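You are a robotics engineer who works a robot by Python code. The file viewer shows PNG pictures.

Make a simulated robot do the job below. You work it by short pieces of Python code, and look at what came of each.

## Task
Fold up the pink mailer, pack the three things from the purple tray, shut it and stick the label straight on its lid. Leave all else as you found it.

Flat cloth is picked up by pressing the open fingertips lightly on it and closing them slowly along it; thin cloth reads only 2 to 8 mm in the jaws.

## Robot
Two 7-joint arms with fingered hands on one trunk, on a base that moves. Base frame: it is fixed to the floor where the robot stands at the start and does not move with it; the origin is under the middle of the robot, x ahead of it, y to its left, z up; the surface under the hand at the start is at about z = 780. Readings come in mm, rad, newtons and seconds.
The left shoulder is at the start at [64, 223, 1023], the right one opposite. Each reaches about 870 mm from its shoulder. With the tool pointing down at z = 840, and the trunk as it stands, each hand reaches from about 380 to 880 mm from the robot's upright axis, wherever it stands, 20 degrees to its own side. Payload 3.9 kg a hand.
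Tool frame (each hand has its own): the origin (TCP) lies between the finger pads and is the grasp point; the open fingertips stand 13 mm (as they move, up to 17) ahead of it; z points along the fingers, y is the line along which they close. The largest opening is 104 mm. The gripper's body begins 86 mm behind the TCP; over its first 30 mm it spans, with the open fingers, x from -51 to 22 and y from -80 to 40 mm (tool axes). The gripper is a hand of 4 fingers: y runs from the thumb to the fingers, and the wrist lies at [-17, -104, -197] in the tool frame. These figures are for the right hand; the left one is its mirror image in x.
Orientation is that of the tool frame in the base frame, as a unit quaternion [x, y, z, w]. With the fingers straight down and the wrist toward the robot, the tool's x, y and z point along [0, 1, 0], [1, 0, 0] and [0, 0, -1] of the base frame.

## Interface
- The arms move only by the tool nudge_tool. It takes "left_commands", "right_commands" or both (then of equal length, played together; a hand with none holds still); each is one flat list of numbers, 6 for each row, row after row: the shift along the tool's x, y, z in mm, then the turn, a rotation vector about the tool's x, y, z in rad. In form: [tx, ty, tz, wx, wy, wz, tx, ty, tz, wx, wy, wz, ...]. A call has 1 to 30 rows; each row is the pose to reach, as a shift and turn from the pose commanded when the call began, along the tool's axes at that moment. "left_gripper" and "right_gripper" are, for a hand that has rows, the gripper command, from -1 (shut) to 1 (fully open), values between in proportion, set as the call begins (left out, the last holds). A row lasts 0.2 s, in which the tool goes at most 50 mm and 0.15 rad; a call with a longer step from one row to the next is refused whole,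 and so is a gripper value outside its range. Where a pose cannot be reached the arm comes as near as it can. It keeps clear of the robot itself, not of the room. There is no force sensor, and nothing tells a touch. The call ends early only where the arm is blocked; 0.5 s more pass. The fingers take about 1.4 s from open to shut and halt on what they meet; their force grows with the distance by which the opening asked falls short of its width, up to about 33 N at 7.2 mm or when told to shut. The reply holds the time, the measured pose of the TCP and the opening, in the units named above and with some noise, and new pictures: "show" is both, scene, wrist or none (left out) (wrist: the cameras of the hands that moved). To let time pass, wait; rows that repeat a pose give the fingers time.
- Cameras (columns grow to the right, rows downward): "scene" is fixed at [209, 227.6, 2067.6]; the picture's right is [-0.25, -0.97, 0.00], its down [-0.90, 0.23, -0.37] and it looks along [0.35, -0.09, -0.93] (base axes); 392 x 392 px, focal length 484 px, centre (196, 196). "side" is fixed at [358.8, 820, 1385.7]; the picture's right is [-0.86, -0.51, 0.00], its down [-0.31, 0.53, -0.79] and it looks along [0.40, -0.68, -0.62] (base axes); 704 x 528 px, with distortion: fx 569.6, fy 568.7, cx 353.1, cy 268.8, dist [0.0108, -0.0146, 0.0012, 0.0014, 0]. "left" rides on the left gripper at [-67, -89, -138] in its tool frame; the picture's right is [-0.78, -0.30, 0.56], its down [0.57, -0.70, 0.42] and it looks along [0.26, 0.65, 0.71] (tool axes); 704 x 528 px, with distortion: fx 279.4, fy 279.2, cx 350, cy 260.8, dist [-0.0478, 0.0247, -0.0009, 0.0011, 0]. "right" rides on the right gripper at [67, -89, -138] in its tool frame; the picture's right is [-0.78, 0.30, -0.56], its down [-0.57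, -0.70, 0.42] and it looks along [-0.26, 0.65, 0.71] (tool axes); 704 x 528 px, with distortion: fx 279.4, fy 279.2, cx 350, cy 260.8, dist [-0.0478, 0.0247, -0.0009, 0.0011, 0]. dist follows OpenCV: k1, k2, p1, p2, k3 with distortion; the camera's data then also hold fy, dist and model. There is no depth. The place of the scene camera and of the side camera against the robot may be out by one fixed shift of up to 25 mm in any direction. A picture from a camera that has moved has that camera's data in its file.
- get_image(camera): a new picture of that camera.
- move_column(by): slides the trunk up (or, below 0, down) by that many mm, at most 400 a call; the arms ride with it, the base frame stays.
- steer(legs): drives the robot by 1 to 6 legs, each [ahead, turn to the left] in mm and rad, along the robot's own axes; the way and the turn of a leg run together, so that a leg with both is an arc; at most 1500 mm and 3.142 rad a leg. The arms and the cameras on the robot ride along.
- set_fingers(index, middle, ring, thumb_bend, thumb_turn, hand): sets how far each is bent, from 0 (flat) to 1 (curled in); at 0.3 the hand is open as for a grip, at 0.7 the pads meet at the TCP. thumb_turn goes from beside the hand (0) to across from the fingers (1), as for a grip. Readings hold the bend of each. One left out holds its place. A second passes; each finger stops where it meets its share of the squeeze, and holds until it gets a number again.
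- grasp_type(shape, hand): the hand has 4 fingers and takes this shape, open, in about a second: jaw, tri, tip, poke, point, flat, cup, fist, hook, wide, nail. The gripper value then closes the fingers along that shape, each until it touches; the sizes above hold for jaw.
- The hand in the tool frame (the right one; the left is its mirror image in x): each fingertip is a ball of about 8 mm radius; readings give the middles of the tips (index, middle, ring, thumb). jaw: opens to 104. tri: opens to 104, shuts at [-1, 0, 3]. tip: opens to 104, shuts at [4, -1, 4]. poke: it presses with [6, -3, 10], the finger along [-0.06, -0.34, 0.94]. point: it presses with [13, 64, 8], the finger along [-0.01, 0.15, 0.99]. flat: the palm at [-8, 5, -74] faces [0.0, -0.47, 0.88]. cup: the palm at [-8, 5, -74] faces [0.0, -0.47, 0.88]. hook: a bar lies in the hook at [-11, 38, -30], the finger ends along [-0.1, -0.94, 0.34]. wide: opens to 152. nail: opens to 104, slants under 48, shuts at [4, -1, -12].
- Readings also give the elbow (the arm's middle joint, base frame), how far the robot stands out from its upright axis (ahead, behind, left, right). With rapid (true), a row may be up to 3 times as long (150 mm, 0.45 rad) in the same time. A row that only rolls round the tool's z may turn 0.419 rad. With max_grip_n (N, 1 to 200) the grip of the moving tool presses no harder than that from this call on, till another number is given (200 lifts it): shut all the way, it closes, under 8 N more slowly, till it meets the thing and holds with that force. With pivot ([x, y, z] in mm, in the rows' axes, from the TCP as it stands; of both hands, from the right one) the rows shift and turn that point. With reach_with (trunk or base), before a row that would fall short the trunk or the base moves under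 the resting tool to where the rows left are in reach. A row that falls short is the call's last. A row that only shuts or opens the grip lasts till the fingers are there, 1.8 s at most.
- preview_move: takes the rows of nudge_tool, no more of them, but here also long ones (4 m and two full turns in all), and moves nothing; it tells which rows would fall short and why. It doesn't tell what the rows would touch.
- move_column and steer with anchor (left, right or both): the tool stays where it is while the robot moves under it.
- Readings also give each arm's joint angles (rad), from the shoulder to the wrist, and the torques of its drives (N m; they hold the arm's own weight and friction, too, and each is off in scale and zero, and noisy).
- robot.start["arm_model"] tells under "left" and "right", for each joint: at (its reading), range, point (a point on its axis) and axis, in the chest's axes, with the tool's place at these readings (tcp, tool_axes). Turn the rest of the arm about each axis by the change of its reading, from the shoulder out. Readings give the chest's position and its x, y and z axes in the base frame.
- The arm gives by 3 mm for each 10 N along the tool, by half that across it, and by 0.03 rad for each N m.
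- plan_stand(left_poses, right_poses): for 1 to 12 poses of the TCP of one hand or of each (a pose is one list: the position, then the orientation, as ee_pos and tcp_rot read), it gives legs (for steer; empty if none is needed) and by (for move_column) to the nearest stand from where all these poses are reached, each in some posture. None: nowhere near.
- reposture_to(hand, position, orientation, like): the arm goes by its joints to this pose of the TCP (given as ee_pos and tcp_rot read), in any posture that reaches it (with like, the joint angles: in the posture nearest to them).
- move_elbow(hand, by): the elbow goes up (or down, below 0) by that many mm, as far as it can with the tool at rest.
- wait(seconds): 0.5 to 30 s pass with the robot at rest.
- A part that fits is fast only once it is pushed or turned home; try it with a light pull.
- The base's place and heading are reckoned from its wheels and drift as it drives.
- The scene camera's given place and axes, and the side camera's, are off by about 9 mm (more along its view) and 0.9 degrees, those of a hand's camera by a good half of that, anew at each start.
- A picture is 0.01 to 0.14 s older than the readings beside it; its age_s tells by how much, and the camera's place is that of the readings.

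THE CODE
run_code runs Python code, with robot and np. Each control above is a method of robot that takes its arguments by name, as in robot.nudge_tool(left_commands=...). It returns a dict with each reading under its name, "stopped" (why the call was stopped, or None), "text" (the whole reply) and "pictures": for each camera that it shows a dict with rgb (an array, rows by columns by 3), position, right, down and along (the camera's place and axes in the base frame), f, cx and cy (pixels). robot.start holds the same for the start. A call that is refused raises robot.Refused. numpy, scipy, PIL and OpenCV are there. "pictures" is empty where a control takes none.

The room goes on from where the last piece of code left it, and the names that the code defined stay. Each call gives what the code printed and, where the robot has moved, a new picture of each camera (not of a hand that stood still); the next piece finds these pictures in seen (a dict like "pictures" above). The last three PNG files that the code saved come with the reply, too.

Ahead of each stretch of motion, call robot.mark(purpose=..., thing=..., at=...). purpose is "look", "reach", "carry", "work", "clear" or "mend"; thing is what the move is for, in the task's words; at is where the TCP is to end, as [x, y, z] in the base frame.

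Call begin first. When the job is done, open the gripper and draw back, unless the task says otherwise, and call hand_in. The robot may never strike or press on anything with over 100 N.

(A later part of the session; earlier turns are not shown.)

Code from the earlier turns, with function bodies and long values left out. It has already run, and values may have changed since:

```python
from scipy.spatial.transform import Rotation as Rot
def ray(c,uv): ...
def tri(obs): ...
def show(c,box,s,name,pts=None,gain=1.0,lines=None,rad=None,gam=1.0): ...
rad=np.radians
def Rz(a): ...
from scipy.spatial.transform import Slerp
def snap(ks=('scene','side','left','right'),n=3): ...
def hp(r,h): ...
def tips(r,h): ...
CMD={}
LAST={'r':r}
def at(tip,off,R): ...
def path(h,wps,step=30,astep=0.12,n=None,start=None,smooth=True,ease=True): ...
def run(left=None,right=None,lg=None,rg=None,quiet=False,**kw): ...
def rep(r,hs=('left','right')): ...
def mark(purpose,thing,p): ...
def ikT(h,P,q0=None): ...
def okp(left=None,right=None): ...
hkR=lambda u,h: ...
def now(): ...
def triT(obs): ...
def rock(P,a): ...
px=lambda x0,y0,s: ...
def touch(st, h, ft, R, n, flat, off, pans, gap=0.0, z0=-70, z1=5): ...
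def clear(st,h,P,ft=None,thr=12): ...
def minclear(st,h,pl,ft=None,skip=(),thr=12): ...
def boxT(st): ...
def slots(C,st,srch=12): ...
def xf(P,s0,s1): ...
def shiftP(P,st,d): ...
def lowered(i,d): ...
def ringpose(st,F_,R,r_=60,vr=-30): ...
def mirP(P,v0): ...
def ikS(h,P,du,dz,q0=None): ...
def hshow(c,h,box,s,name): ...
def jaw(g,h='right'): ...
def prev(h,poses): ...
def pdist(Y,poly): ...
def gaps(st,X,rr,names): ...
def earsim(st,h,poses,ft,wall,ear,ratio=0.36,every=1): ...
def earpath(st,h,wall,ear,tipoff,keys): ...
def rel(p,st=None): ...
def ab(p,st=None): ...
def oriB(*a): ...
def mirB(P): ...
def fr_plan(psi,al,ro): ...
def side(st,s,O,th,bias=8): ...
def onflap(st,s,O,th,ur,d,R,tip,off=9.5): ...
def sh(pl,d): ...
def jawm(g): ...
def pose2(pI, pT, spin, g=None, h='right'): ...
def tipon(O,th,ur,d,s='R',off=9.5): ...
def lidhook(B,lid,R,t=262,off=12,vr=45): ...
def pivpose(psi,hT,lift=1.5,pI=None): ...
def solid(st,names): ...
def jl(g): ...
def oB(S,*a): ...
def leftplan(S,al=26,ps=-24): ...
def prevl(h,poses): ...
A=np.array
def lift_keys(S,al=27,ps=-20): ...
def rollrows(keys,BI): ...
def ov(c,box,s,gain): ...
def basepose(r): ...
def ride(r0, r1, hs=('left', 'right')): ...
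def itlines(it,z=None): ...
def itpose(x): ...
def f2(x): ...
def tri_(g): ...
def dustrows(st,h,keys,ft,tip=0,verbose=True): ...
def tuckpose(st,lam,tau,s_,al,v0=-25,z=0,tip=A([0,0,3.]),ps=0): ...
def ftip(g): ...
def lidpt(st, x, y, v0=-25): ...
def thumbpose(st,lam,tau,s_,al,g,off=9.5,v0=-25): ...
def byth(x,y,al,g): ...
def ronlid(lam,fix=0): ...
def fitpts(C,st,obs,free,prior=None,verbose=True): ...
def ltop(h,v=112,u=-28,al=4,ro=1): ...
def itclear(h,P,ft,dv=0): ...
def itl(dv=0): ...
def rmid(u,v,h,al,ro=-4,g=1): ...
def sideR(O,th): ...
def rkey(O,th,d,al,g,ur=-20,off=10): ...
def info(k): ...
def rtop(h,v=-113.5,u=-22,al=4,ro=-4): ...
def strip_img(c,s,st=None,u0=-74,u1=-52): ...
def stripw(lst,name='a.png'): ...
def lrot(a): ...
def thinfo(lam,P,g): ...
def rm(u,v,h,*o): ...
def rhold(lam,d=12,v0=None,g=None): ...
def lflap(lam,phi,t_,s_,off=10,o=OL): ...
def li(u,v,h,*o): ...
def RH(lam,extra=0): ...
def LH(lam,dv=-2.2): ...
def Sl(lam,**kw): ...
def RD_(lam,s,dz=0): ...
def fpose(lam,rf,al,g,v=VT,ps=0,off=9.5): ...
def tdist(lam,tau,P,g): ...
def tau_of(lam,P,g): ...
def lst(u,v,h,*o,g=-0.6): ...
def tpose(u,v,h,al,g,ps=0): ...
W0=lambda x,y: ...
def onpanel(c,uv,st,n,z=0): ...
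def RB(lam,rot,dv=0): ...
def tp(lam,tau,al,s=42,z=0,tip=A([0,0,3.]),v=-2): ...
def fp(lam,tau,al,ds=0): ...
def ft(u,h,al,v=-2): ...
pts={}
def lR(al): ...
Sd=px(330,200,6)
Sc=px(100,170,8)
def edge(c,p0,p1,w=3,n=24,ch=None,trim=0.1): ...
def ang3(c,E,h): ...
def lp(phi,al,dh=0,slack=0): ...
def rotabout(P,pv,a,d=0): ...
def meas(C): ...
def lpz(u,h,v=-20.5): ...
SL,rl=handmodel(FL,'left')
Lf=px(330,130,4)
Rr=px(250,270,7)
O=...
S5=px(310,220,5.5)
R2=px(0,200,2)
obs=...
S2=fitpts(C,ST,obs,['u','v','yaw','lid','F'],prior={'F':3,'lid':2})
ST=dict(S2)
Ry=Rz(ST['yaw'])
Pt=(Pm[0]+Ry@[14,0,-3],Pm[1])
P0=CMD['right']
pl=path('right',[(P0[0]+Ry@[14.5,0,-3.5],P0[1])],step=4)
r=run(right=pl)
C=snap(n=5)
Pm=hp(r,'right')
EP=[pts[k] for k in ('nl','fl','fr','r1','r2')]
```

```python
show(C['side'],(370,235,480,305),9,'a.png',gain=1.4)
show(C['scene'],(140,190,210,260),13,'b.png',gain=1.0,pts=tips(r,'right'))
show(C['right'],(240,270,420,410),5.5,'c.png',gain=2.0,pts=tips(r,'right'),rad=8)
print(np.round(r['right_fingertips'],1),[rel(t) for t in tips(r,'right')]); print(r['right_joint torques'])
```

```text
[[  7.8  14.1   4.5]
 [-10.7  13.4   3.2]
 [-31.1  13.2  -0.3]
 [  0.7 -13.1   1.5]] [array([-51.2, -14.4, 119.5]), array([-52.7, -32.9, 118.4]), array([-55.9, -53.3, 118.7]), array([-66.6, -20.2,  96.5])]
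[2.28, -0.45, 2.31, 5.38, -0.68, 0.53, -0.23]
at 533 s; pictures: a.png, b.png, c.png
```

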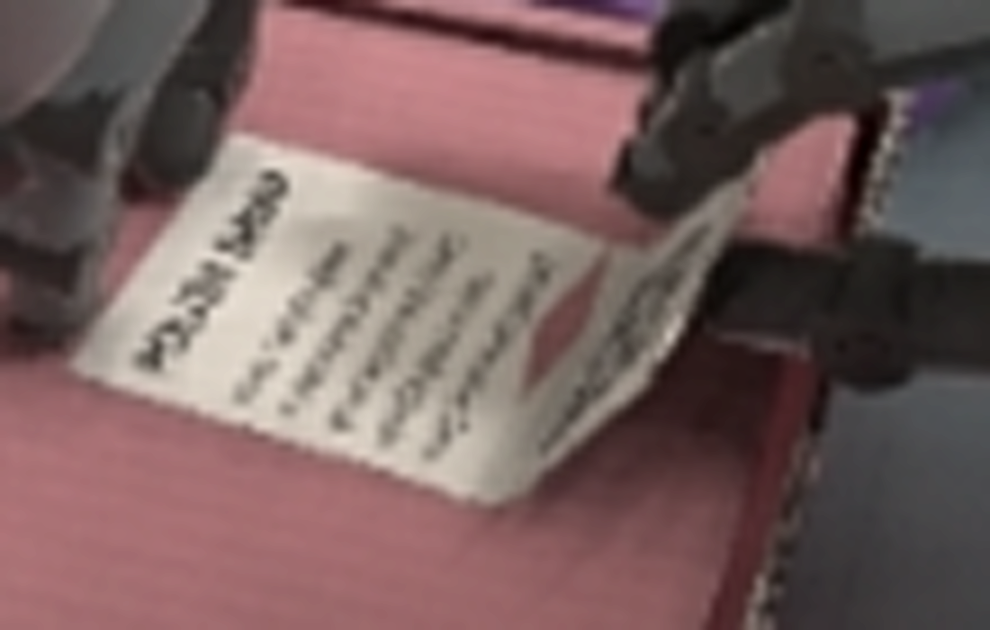

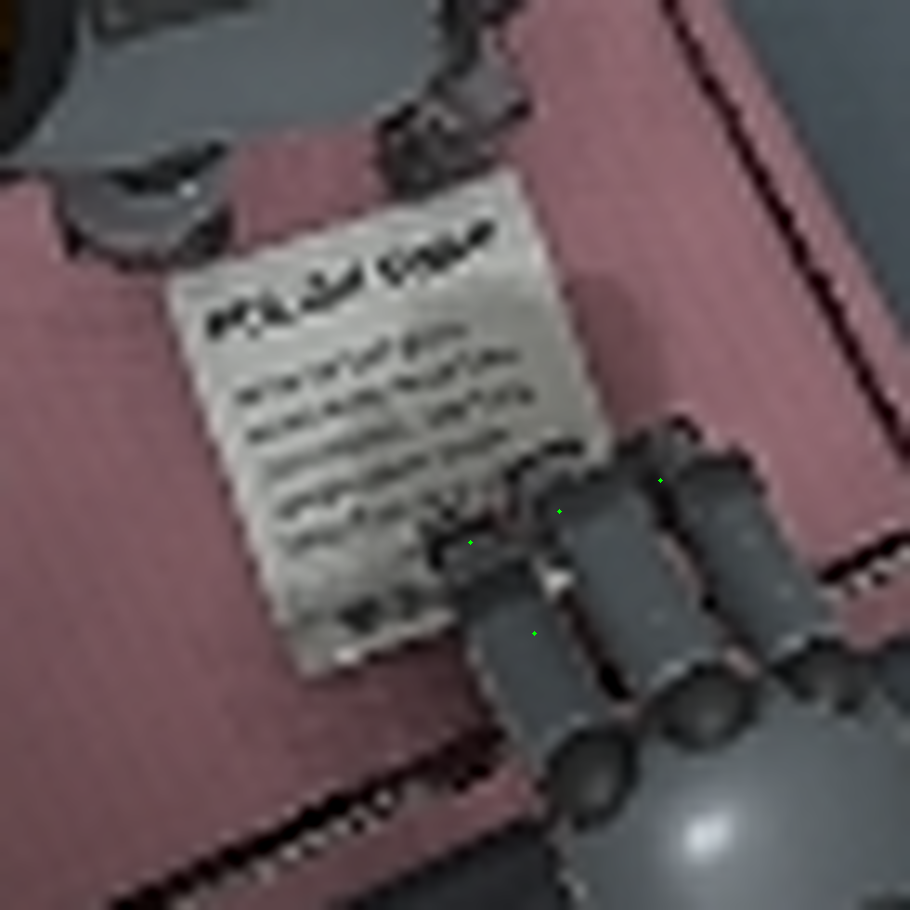

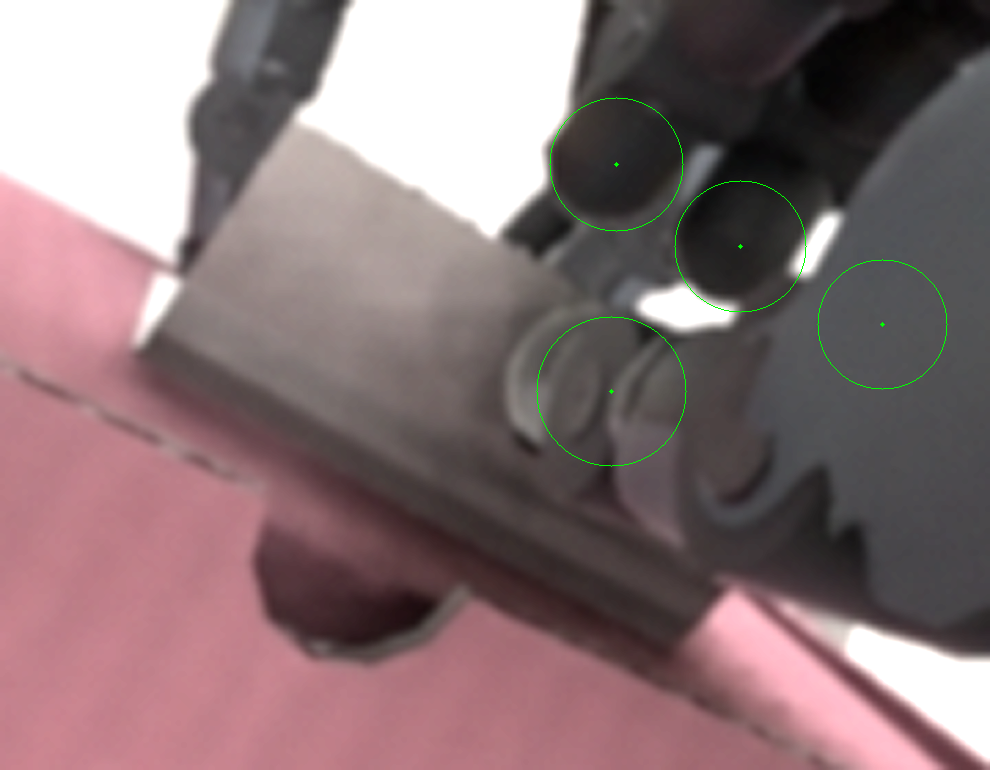

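```python
R5=px(240,270,5.5); S9=px(370,235,9); S13=px(140,190,13)
O={'nl':[('left',Lf(847,496)),('right',R5(293,122)),('side',S9(650,385)),('scene',S13(303,678))],
   'kl':[('left',Lf(712,690)),('right',R5(140,350)),('side',S9(500,503))],
   'kr':[('right',R5(680,650)),('left',Lf(447,326)),('side',S9(625,245))],
   'fl':[('left',Lf(205,908)),('side',S9(72,367)),('scene',S13(163,280))],
   'fr':[('left',Lf(110,525)),('side',S9(232,133)),('scene',S13(513,168))]}
for n,o in O.items():
    X,e=tri([(C[k],uv) for k,uv in o]); pts[n]=X; print(n,rel(X),e,((X-Pm[0])@Pm[1]).round(1))
wv=pts['kl']-pts['kr']; wv/=np.linalg.norm(wv); lv=pts['nl']-pts['kl']; print(np.linalg.norm(lv)); lv-=wv*(lv@wv); lv/=np.linalg.norm(lv); nv=np.cross(wv,lv)
for t in tips(r,'right'): d=A(t)-pts['nl']; print(round(d@wv,1),round(d@lv,1),round(d@nv,1))
print(lv@Ry,nv@Ry)
```

```text
nl [-56.7  23.1 104.6] [6.7, 1.3, 0.8, 0.8] [44.4 -3.5  7.5]
kl [-35.   20.6  73.5] [1.7, 1.3, 0.9] [ 40.2 -20.6  41.2]
kr [-39.5 -57.1  70.7] [1.9, 2.1, 0.8] [-37.5 -21.4  36.6]
fl [40.  12.5 77.3] [2.7, 0.9, 0.3] [ 32.4  18.2 105.5]
fr [ 31.4 -62.3  75.4] [1.4, 0.6, 0.2] [-42.3  16.3  96.9]
38.03169117436831
-36.5 8.8 15.7
-55.1 8.7 15.2
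-75.7 10.8 14.1
-44.1 -1.1 -9.7
[-0.6  0.   0.8] [ 0.8 -0.1  0.6]
at 533 s; pictures: none, as the robot has not moved
```

```python
mark('mend','label',CMD['right'][0])
r=robot.set_fingers(index=0.45,middle=0.45,ring=0.45,hand='right'); LAST['r']=r; rep(r,['right'])
print(np.round(r['right_fingertips'],1))
C=snap(n=5); Pm=hp(r,'right')
EP=[pts[k] for k in ('nl','fl','fr','kl','kr')]
show(C['left'],(330,130,600,380),4,'a.png',gain=1.3,pts=EP)
show(C['right'],(240,270,420,410),5.5,'b.png',gain=2.0,pts=EP)
show(C['side'],(370,235,480,305),9,'c.png',gain=1.4,pts=EP)
```

```text
right tcp [ -67.1 -142.1  107.2] err [-1.5 -3.9 -0.3] aerr [-0.2 -0.2  0. ] gap 39.5 q [-24.  14. -36. 106.  27.  23. -25.] elb [-566. -364.  235.]
    tips [[-50.5, -127.3, 137.3], [-43.5, -145.9, 137.5], [-38.0, -167.6, 138.5], [-72.9, -144.5, 90.3]] bend [0.48, 0.47, 0.47, 0.64, 1.0]
[[  9.3  35.9   4.5]
 [-10.5  37.    3.7]
 [-32.6  37.6   0.1]
 [ -1.  -17.8   2.4]]
at 534 s; pictures: scene, right, side, a.png, b.png, c.png
```

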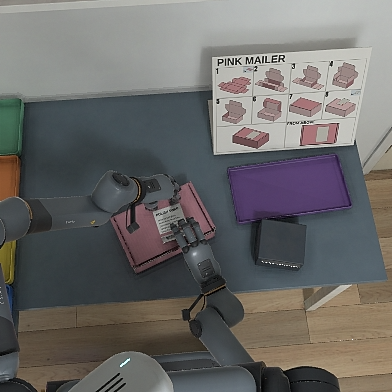

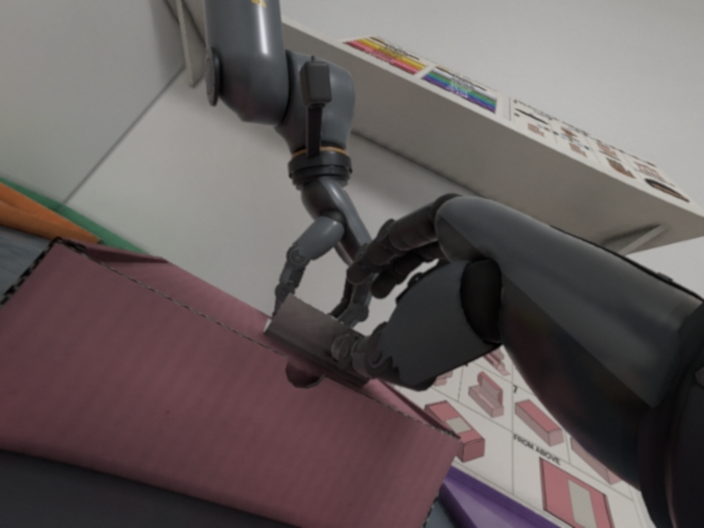

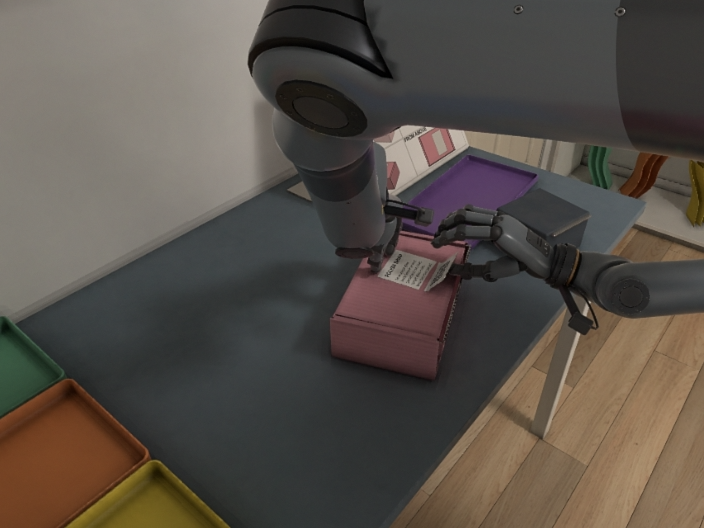

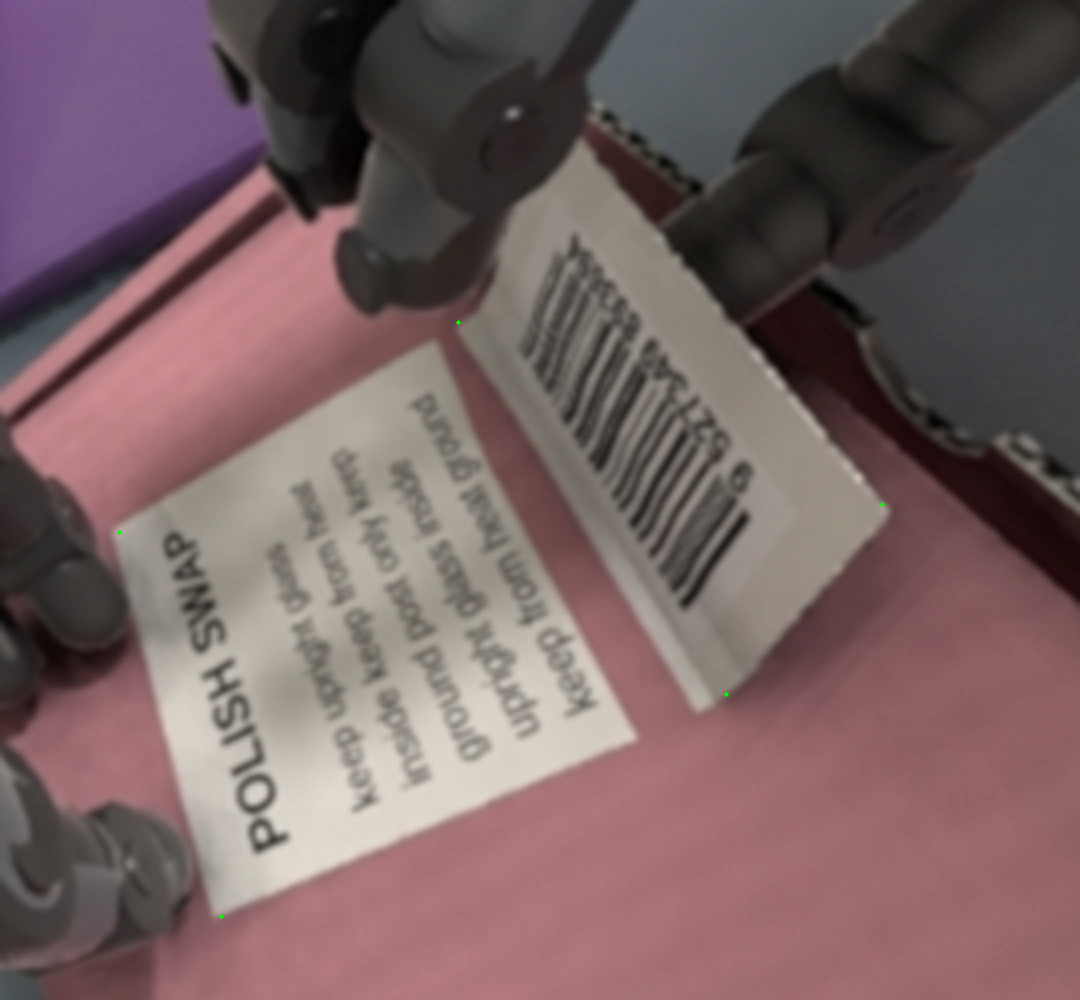

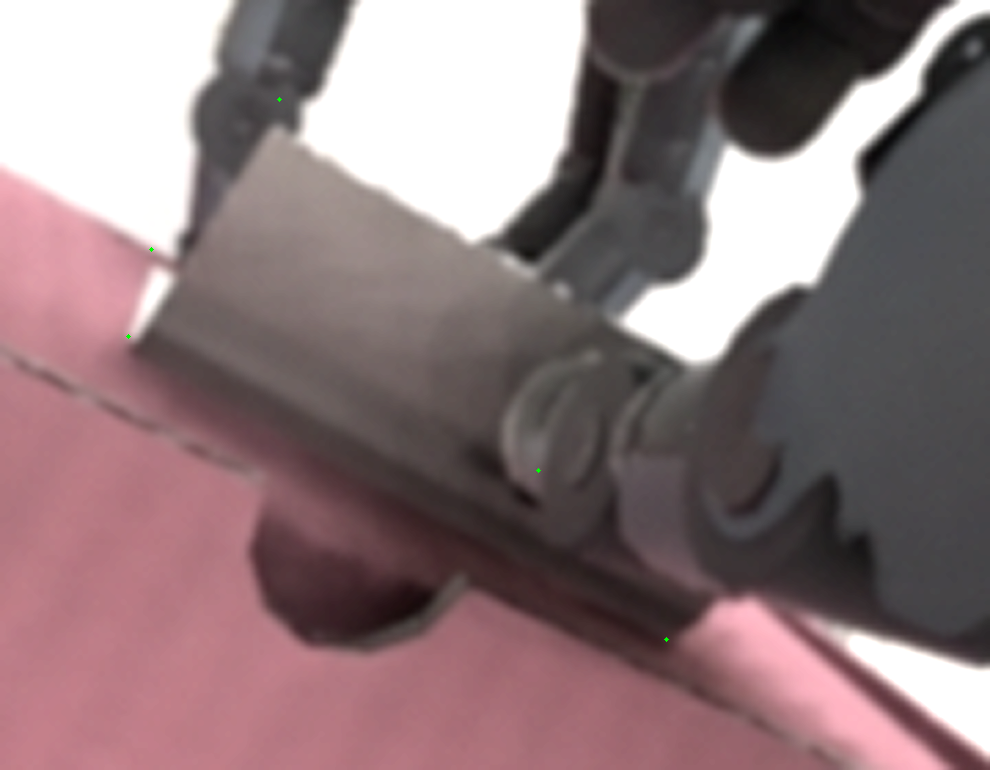

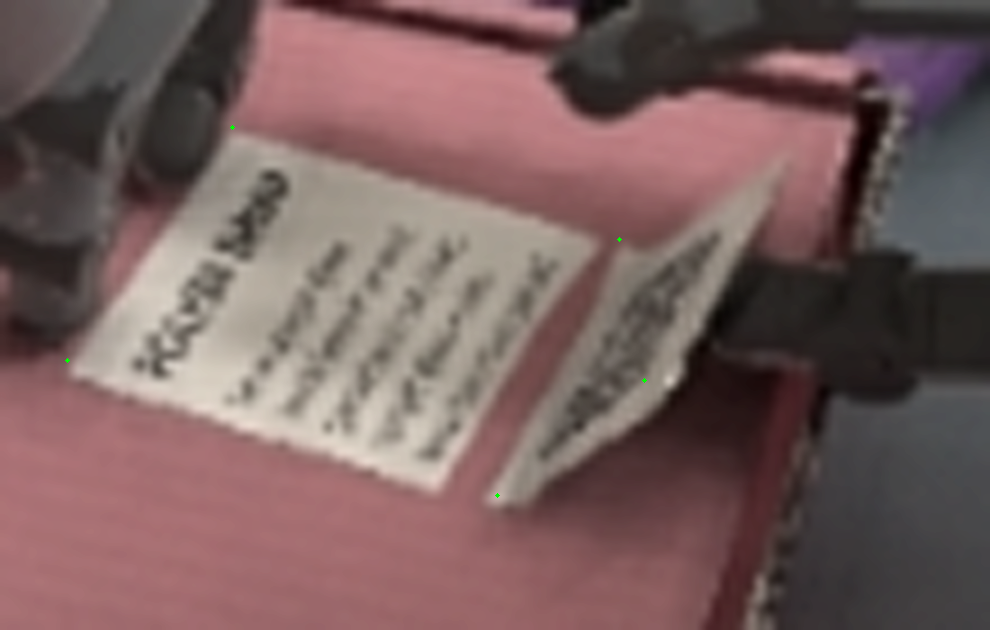

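```python
O={'nl':[('left',Lf(890,512)),('right',R5(277,126)),('side',S9(675,385))],
   'nr':[('left',Lf(585,142)),('side',S9(792,152))],
   'kl':[('left',Lf(735,688)),('right',R5(135,347)),('side',S9(525,500))]}
for n,o in O.items():
    X,e=tri([(C[k],uv) for k,uv in o]); pts[n]=X; print(n,rel(X),e)
wv=pts['nl']-pts['nr']; wv/=np.linalg.norm(wv); print(wv@Ry)
nm=(pts['nl']+pts['nr'])/2; km=(pts['kl']+pts['kr'])/2; lv=nm-km; print(rel(nm),rel(km),np.linalg.norm(lv),np.degrees(np.arcsin(lv[2]/np.linalg.norm(lv))))
lv/=np.linalg.norm(lv)
print([rel(t) for t in tips(r,'right')]); print((Ry.T@Pm[1]).round(3))
RN=oriB(-4,46,0); PN=at(nm-lv*10.5,[-1,-0.5,3],RN); print(rel(PN[0]),rel(Pm[0]))
for g in (-0.85,-1): print(clear(ST,'right',PN,jawm(g),20),rel(PN[0]+RN@jawm(g)[3]))
```

```text
nl [-59.3  22.1 102.3] [5.8, 0.6, 1.7]
nr [-66.9 -44.9 102.2] [3.7, 1.3]
kl [-37.8  19.9  73. ] [3.2, 0.5, 1.1]
[0.1 1.  0. ]
[-63.1 -11.4 102.3] [-38.7 -18.6  71.8] 39.68890980574919 50.06682397531728
[array([-40.7, -14.2, 137.3]), array([-41. , -34. , 137.5]), array([-44. , -56.2, 138.5]), array([-67.7, -21.8,  90.3])]
[[ 0.   0.5  0.9]
 [ 1.  -0.1  0. ]
 [ 0.1  0.9 -0.5]]
[-58.4 -12.2  96.7] [-61.5 -21.7 107.2]
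{'F': (7.0, 't9', 'in'), 'lid': (7.7, 't10', 'out'), 'tuck': (9.8, 't10', 'in')} [-65.3 -11.7  85.4]
{'F': (9.9, 't9', 'in'), 'lid': (10.3, 't10', 'out'), 'tuck': (13.0, 't10', 'in')} [-62.5 -11.9  88.1]
at 534 s; pictures: none, as the robot has not moved
```

```python
wv=A([0.996,-0.082,-0.033]); wv/=np.linalg.norm(wv)
nm=ab((-63.3,-16,102.2)); lv=nm-km; lv/=np.linalg.norm(lv)
RN=Rz(-5.5)@lR(47); PN=at(nm-lv*10.5,[0,-1,3],RN); print(rel(PN[0]),clear(ST,'right',PN,jawm(-0.85),20))
BR=A([1.5,3.5,0])
pl=path('right',[(PN[0]+BR,RN)],n=5)
mark('mend','label',PN[0])
r=run(right=pl,rg=-0.83,quiet=True)
r=run(right=[pl[-1]],rg=-1,max_grip_n=15)
print(np.round(r['right_fingertips'],1))
C=snap(n=4); Pm=hp(r,'right')
show(C['left'],(330,130,600,380),4,'a.png',gain=1.3)
show(C['right'],(240,250,420,410),5.5,'b.png',gain=2.0)
show(C['side'],(370,235,480,305),9,'c.png',gain=1.4)
```

```text
[-58.2 -16.5  96.8] {'F': (7.1, 't9', 'in'), 'lid': (7.8, 't10', 'out'), 'tuck': (10.0, 't10', 'in')}
right tcp [ -65.1 -135.3   96.7] err [-0.6 -2.7 -0.1] aerr [-0.  -0.4  0.2] gap 5.6 q [ -23.   17.  -32.  119.  114.   19. -108.] elb [-557. -384.  236.]
    tips [[-59.1, -127.5, 100.3], [-54.2, -145.5, 100.9], [-54.7, -163.1, 100.1], [-67.4, -135.8, 92.2]] bend [0.7, 0.69, 0.7, 0.72, 1.0]
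[[  6.5   7.5   3.2]
 [-12.1   9.2   3.2]
 [-29.2   6.3   0.3]
 [ -0.2  -4.9   1.3]]
at 537 s; pictures: scene, right, side, a.png, b.png, c.png
```

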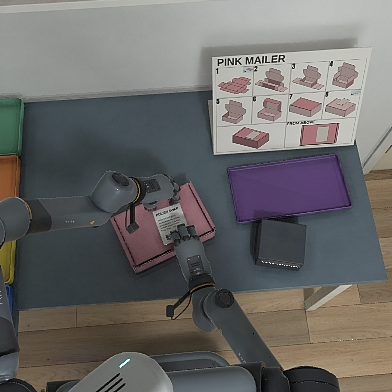

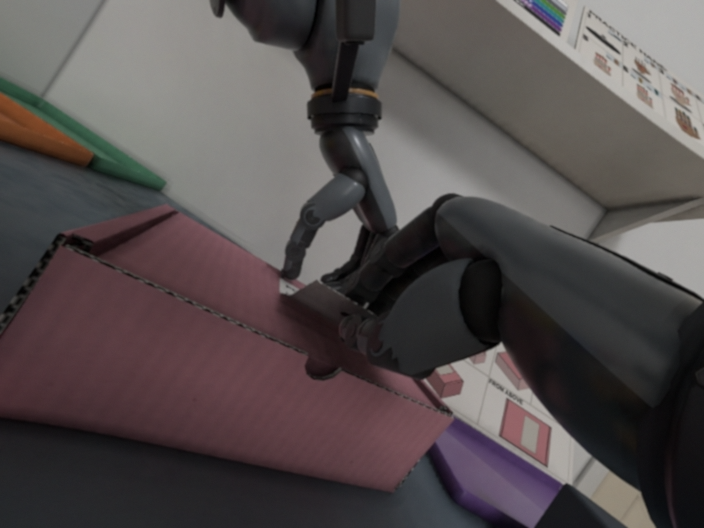

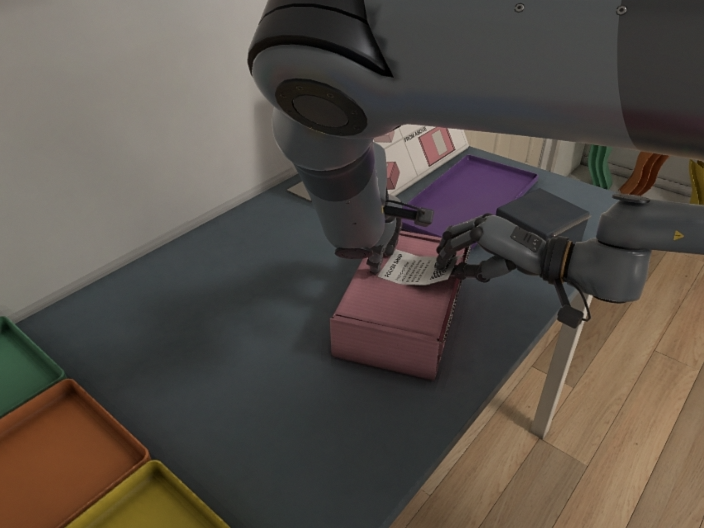

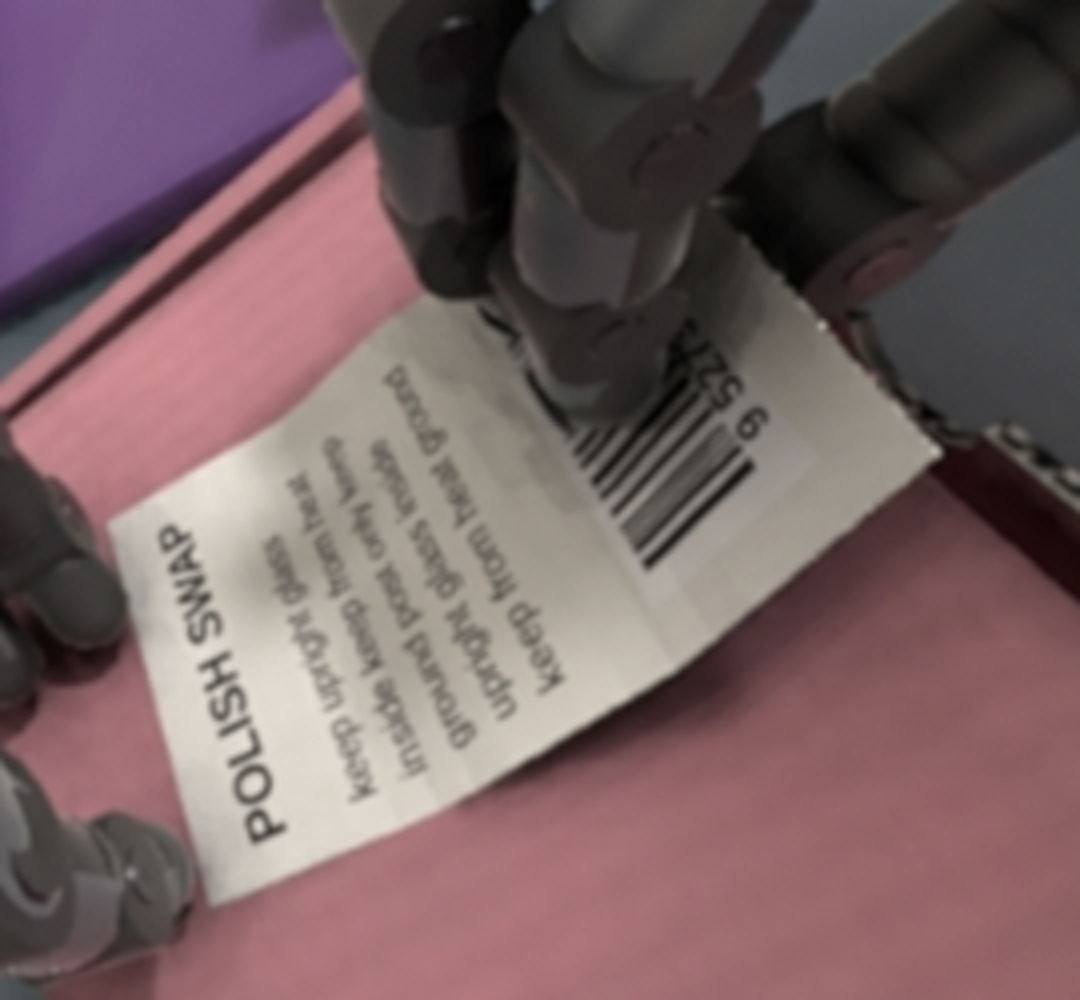

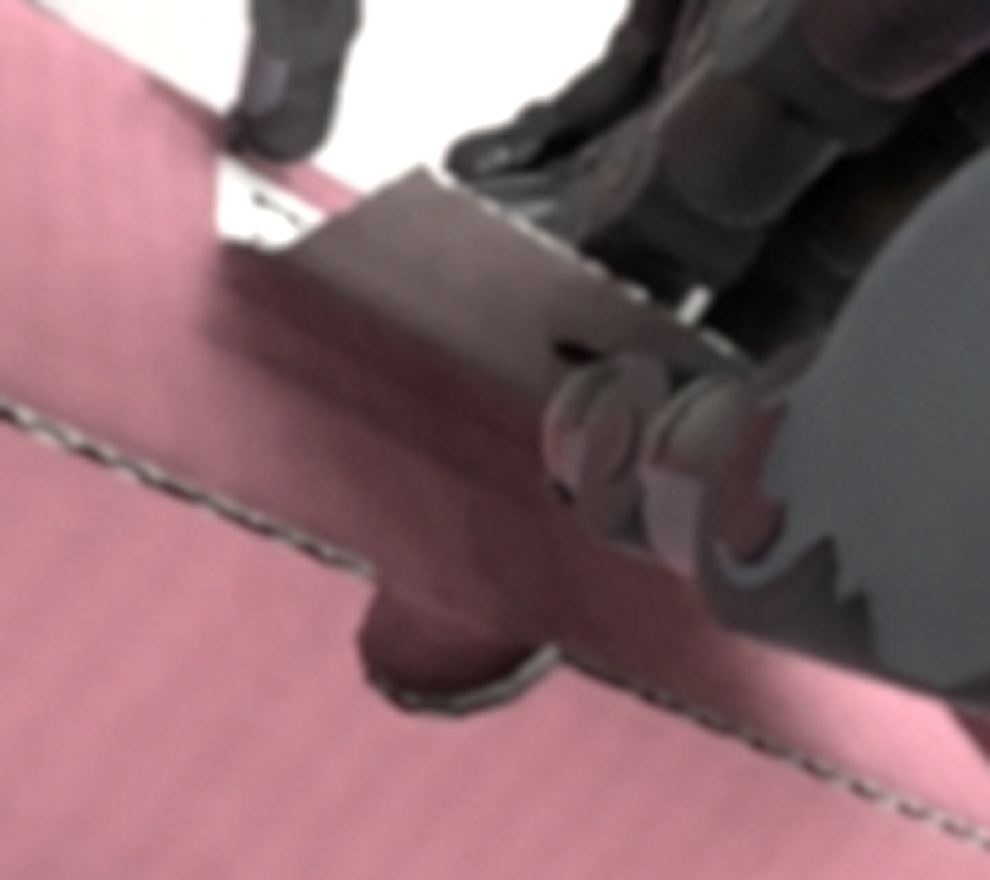

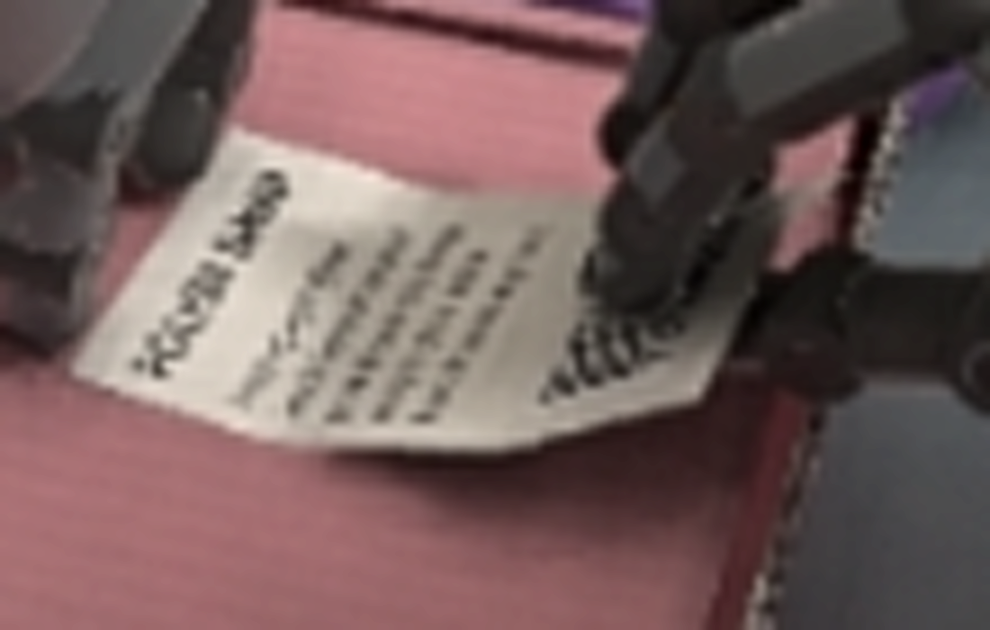

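```python
R5=px(240,250,5.5)
O={'nl':[('left',Lf(942,452)),('right',R5(425,166)),('side',S9(698,400))],
   'kl':[('left',Lf(680,668)),('right',R5(285,252)),('side',S9(520,452))],
   'jl':[('left',Lf(445,805)),('right',R5(216,240)),('side',S9(290,448))],
   'fl':[('left',Lf(212,906)),('side',S9(72,367)),('right',R5(220,157))]}
for n,o in O.items():
    X,e=tri([(C[k],uv) for k,uv in o]); pts[n]=X; print(n,rel(X),e,((X-Pm[0])@Pm[1]).round(1))
print(rel(Pm[0]),rel(CMD['right'][0]))
P0=CMD['right']; E0=P0[0]-Pm[0]; DL=Rz(-6.4)@Ry
def pk(du,dh,al): return (P0[0]+DL@[du,0,dh],Rot.from_rotvec(DL@[0,1,0]*rad(47-al)).as_matrix()@P0[1])
w=[pk(6,11,50),pk(14,26,54),pk(23,42,58),pk(27,56,64),pk(28,62,70)]
for P in w: 
    q,e,ea,J,mg=ikT('right',P,A(r['right_joint angles'])); print(rel(P[0]-E0),np.linalg.norm(P[0]-E0-(pts['fl']+pts['fr'])/2).round(),np.degrees(q).round())
print(np.linalg.norm(Pm[0]-(pts['fl']+pts['fr'])/2))
```

```text
nl [-65.2  24.1 105.5] [3.6, 1.6, 1.1] [ 38.5  -4.6 -15.9]
kl [-35.7  20.3  84.4] [4.8, 1.3, 1.7] [39.1 -0.  20.2]
jl [ 1.5 15.8 72.3] [3.1, 1.2, 1.0] [40.7 16.4 55.9]
fl [40.  11.1 75. ] [1.5, 0.3, 1.0] [42.7 44.6 82.7]
[-57.1 -16.1  96.7] [-55.5 -13.8  96.8]
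[-51.2 -16.8 107.7] 93.0 [-16.  24. -38. 119. 107.  28. -95.]
[-43.2 -17.7 122.7] 92.0 [-20.  18. -36. 118.  96.  23. -90.]
[-34.3 -18.7 138.7] 95.0 [-20.  15. -36. 117.  84.  21. -81.]
[-30.3 -19.2 152.7] 102.0 [-16.  20. -41. 115.  74.  31. -69.]
[-29.3 -19.3 158.7] 106.0 [-12.  23. -46. 111.  66.  40. -59.]
95.74996113783841
at 537 s; pictures: none, as the robot has not moved
```

```python
w=[pk(6,11,49),pk(14,26,52),pk(21,42,55),pk(18,58,58),pk(8,68,62)]
pl=path('right',w,step=6,astep=0.04)
print(len(pl))
if okp(right=pl):
    mark('mend','label',w[-1][0]); r=run(right=pl); rep(r,['left'])
print(np.round(r['right_fingertips'],1))
C=snap(n=4); Pm=hp(r,'right')
show(C['left'],(300,0,704,400),2.6,'a.png',gain=1.3)
show(C['right'],(200,230,440,440),4.4,'b.png',gain=2.0)
show(C['side'],(320,190,500,380),5,'c.png',gain=1.4)
```

```text
16
right tcp [ -58.2 -132.3  166.4] err [-1.5 -1.9  1.6] aerr [ 0.4 -0.5  0.1] gap 2.2 q [-22.  19. -39. 122.  76.  25. -73.] elb [-558. -387.  237.]
    tips [[-54.3, -124.8, 171.9], [-49.7, -142.9, 172.0], [-49.7, -161.4, 169.1], [-59.1, -132.3, 162.2]] bend [0.71, 0.7, 0.71, 0.73, 1.0]
left tcp [ 30.9 -98.2  89.9] err [-0.2  2.5 10.6] aerr [0.2 0.1 0. ] gap 30.5 q [  87.   37. -126.   86.   16.    3.   76.] elb [-168.  210.  513.]
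    tips [[32.2, -122.3, 85.3], [50.2, -115.1, 86.6], [69.7, -107.6, 92.8], [21.9, -75.8, 86.0]] bend [0.58, 0.58, 0.58, 0.58, 1.0]
[[  6.8   7.    2.4]
 [-11.8   8.3   2.4]
 [-30.    4.9  -0.2]
 [  0.   -4.1   1.2]]
at 541 s; pictures: scene, right, side, a.png, b.png, c.png
```

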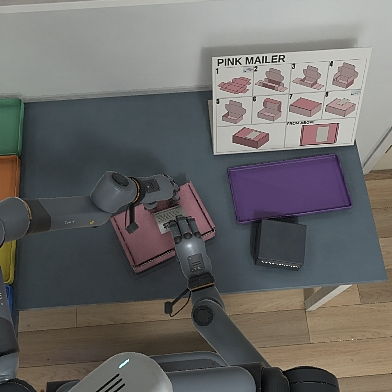

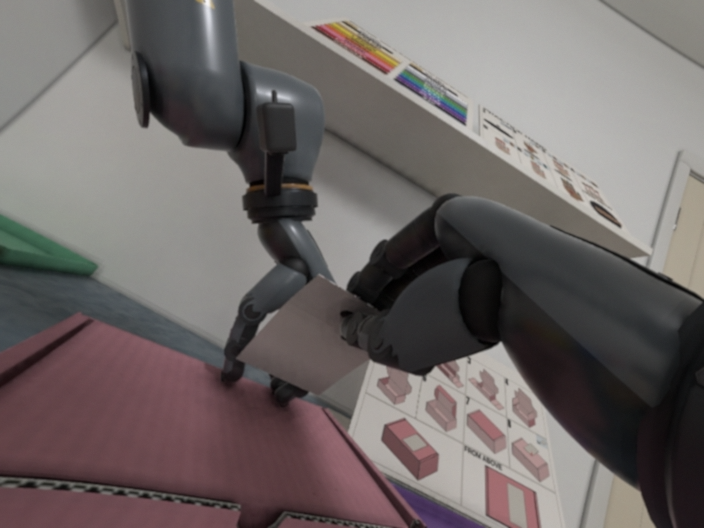

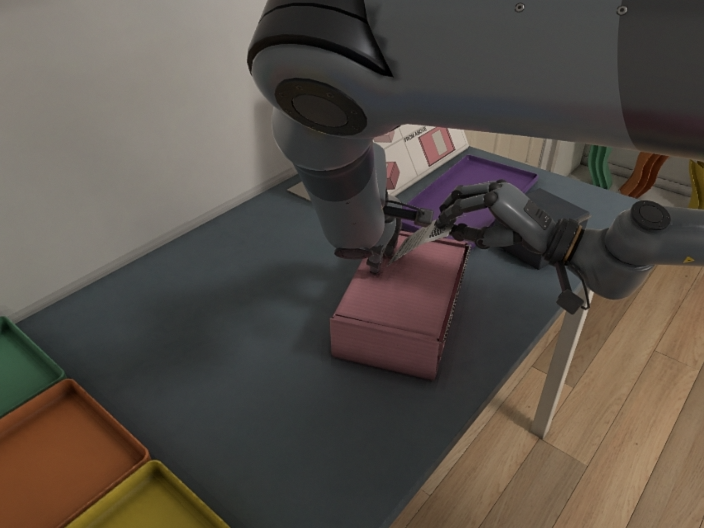

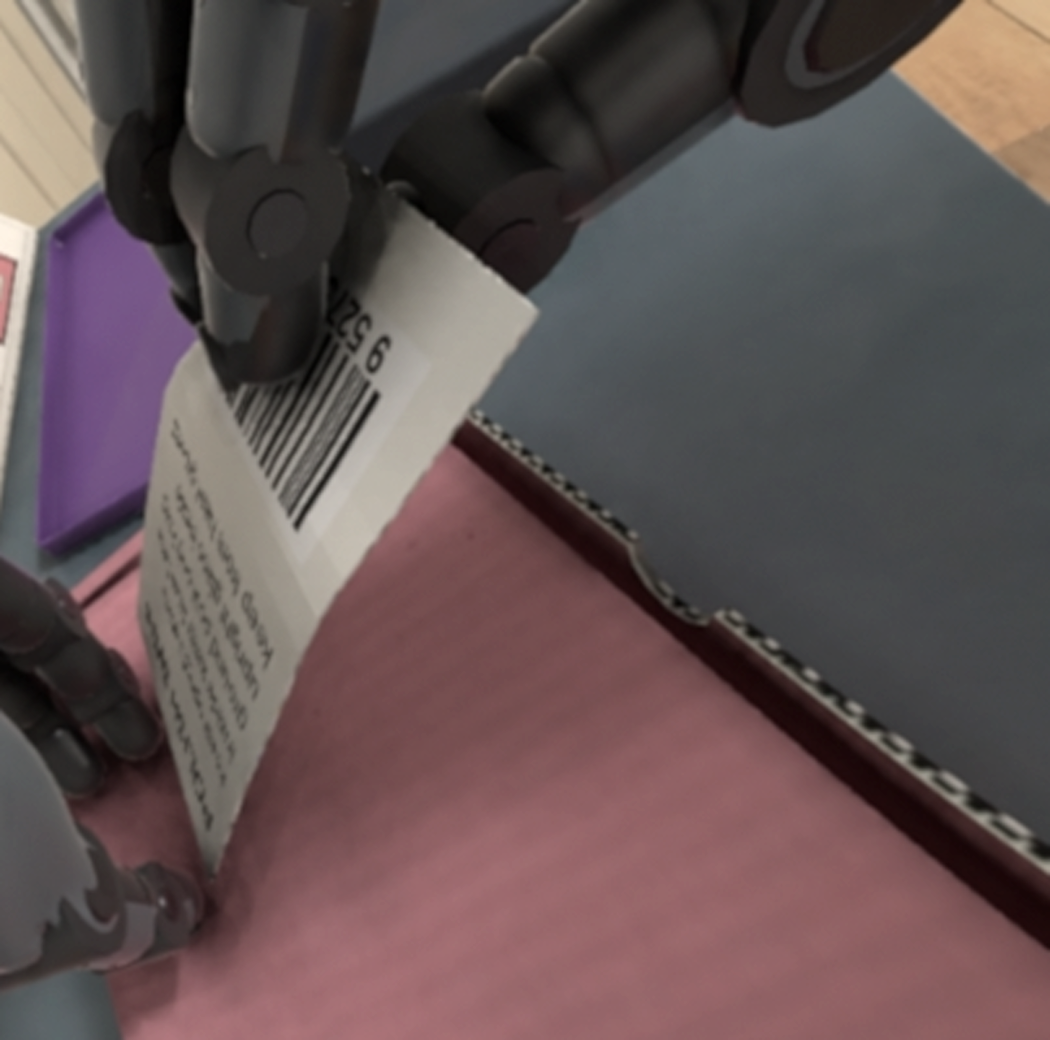

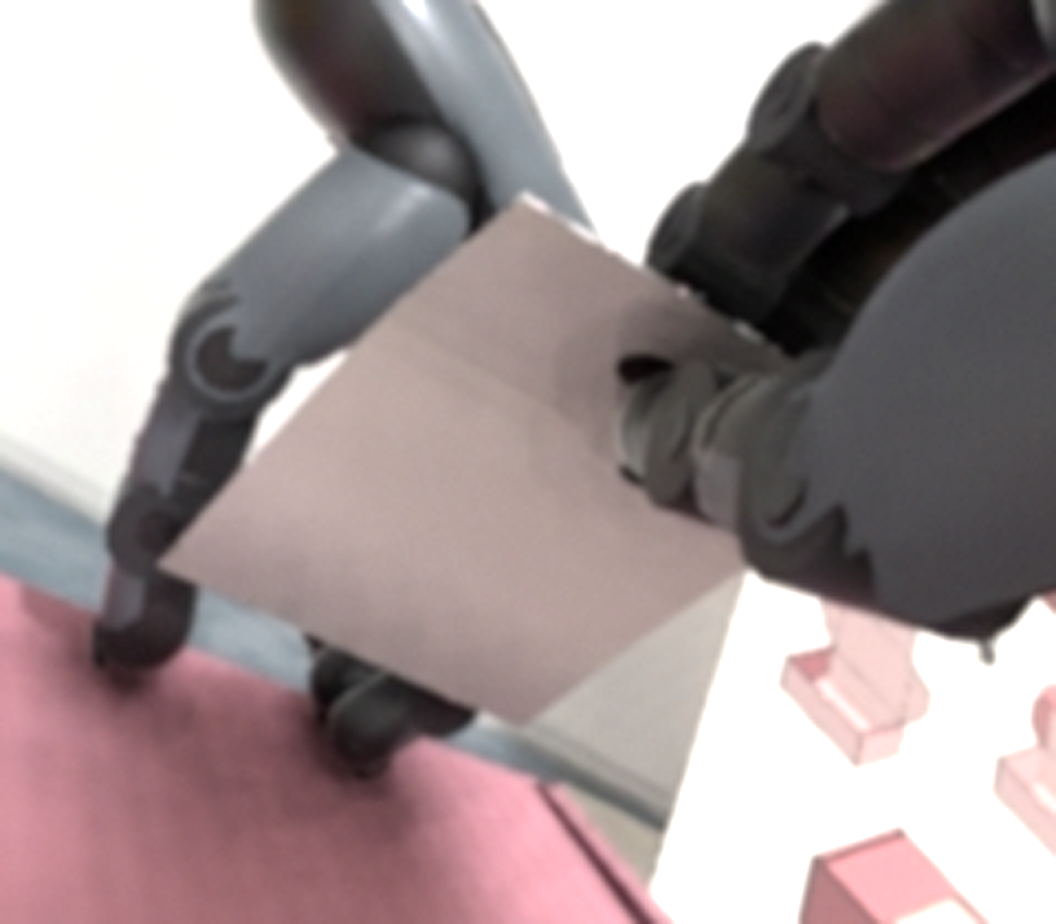

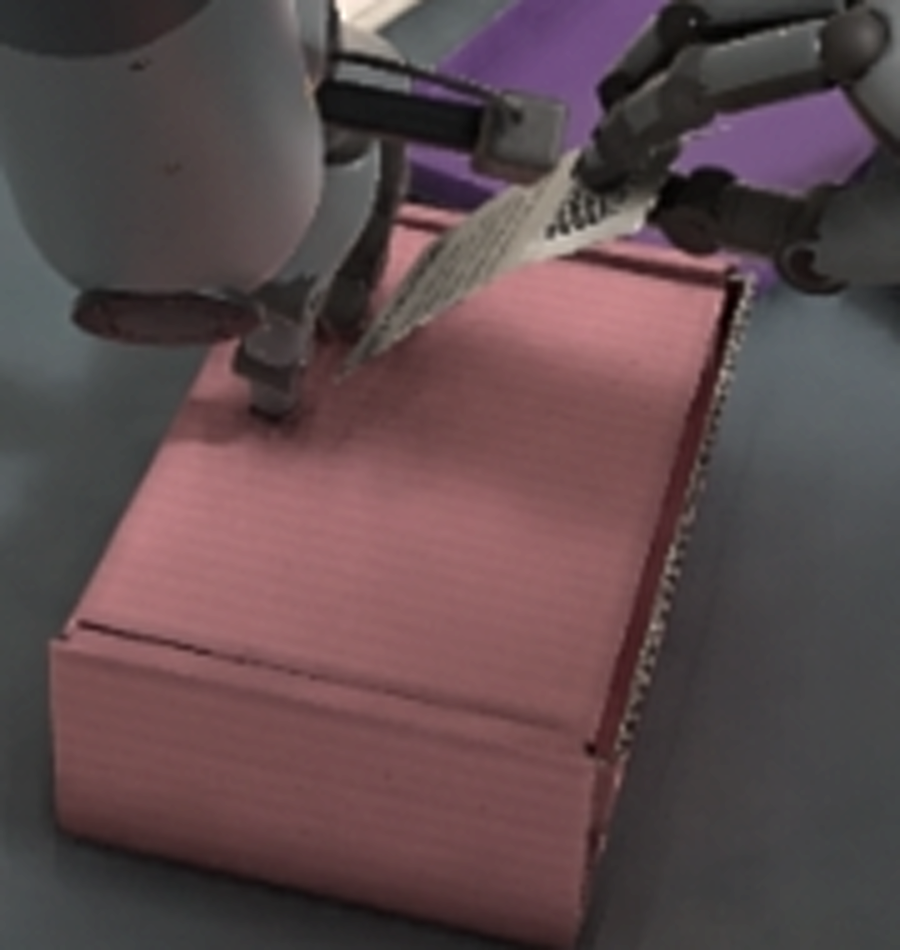

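```python
Lf=px(300,0,2.6); R4=px(200,230,4.4); S5=px(320,190,5)
O={'fl':[('left',Lf(213,878)),('right',R4(159,566)),('side',S5(336,380))],
   'fr':[('left',Lf(138,595)),('right',R4(525,725))],
   'nl':[('left',Lf(538,312)),('right',R4(527,197)),('side',S5(643,228))],
   'kl':[('left',Lf(322,612)),('right',R4(355,345)),('side',S5(520,265))]}
for n,o in O.items():
    X,e=tri([(C[k],uv) for k,uv in o]); pts[n]=X; print(n,rel(X),e,((X-Pm[0])@Pm[1]).round(1))
LT={n:(pts[n]-Pm[0])@Pm[1] for n in O}
wv=LT['fl']-LT['fr']; print(np.linalg.norm(wv)); wv/=np.linalg.norm(wv); print(wv, [(LT[a]-LT[b])@wv for a,b in (('nl','fl'),('kl','fl'))]); mt=(LT['fl']+LT['fr'])/2
HV=at(ab((58,-20.5,74.4+16)),mt,lR(72)); print(rel(HV[0]))
q,e,ea,J,mg=ikT('right',HV,A(r['right_joint angles'])); print(np.degrees(q).round())
```

```text
fl [ 25.   14.6 100.6] [2.8, 1.1, 0.6] [ 38.3 -28.7  92.4]
fr [ 13.3 -59.3 103.8] [4.1, 3.4] [-36.1 -21.8  89.3]
nl [-58.1  23.3 176.1] [7.0, 2.6, 1.4] [ 37.9  -0.2 -16.6]
kl [-26.1  19.4 152.9] [7.4, 7.2, 1.5] [37.9 -5.9 22.8]
74.84432301921034
[ 1.  -0.1  0. ] [np.float64(-7.5991146867655806), np.float64(-5.462418664891338)]
[-20.6 -27.7 142. ]
[ -4.  30. -50. 104.  61.  43. -40.]
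at 541 s; pictures: none, as the robot has not moved
```

```python
c=C['right']; d=ray(c,R4(525,725)); ll=pts['fl']-pts['nl']; ll/=np.linalg.norm(ll)
# use the right camera's own ray for fl too, at the triangulated depth
d2=ray(c,R4(159,566)); fl=c['t']+d2*((pts['fl']-c['t'])@d2)
t=((fl-c['t'])@ll)/(d@ll); fr=c['t']+t*d; print(rel(fr),np.linalg.norm(fr-fl),rel(fl))
LT['fr']=(fr-Pm[0])@Pm[1]; LT['fl']=(fl-Pm[0])@Pm[1]
wv=LT['fl']-LT['fr']; wv/=np.linalg.norm(wv); mt=(LT['fl']+LT['fr'])/2; print(wv.round(3),mt.round(1))
HV=at(ab((57,-20.5,74.4+17)),mt,lR(72)); print(rel(HV[0]))
BR=A([1.2,3,-1])
P0=CMD['right']; PL0=CMD['left']
pr=path('right',[((P0[0]+HV[0]+BR)/2+Ry@[-8,0,6],Slerp([0,1],Rot.from_matrix([P0[1],HV[1]]))(0.5).as_matrix()),(HV[0]+BR,HV[1])],n=8)
pr=[P0]*3+pr
pll=path('left',[(PL0[0]+Ry@[3,0,22],PL0[1]),(PL0[0]+Ry@[30,12,32],PL0[1]),(PL0[0]+Ry@[62,30,30],PL0[1])],n=8)
pll+=[pll[-1]]*3
for a,b in zip(pr,pll):
    XL=b[0]+SL@b[1].T; far=np.linspace(a[0]+a[1]@LT['fl'],a[0]+a[1]@LT['fr'],8)
    print(rel(a[0]+a[1]@mt),rel(b[0]),(np.linalg.norm(XL[:,None]-far[None],axis=2)-rl[:,None]).min().round())
print(okp(left=pll,right=pr))
```

```text
[ 17.6 -59.8 101. ] 75.49500118262286 [ 25.2  15.4 100.7]
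[ 1.  -0.1 -0. ] [  1.5 -25.4  93.4]
[-24.1 -21.7 144.3]
[ 22.8 -21.3  98.6] [ 45.7 -19.7  89.9] 7.0
[ 22.8 -21.3  98.6] [ 47.4 -19.7  99.4] 11.0
[ 22.8 -21.3  98.6] [ 53.  -18.  105.6] 16.0
[ 24.2 -20.9  99.6] [ 66.8 -11.7 110.4] 29.0
[ 26.4 -20.5 100.2] [ 79.9  -5.3 111.3] 39.0
[ 29.7 -20.1 100.4] [ 90.6   0.5 111.1] 46.0
[ 33.8 -19.9 100.2] [ 99.5   5.7 110.4] 50.0
[ 39.4 -19.5  98.8] [107.1  10.3 109.3] 52.0
[ 46.4 -19.   96.1] [107.1  10.3 109.3] 46.0
[ 53.1 -18.5  93.2] [107.1  10.3 109.3] 40.0
[ 59.2 -18.2  90.4] [107.1  10.3 109.3] 35.0
True
at 541 s; pictures: scene, side
```

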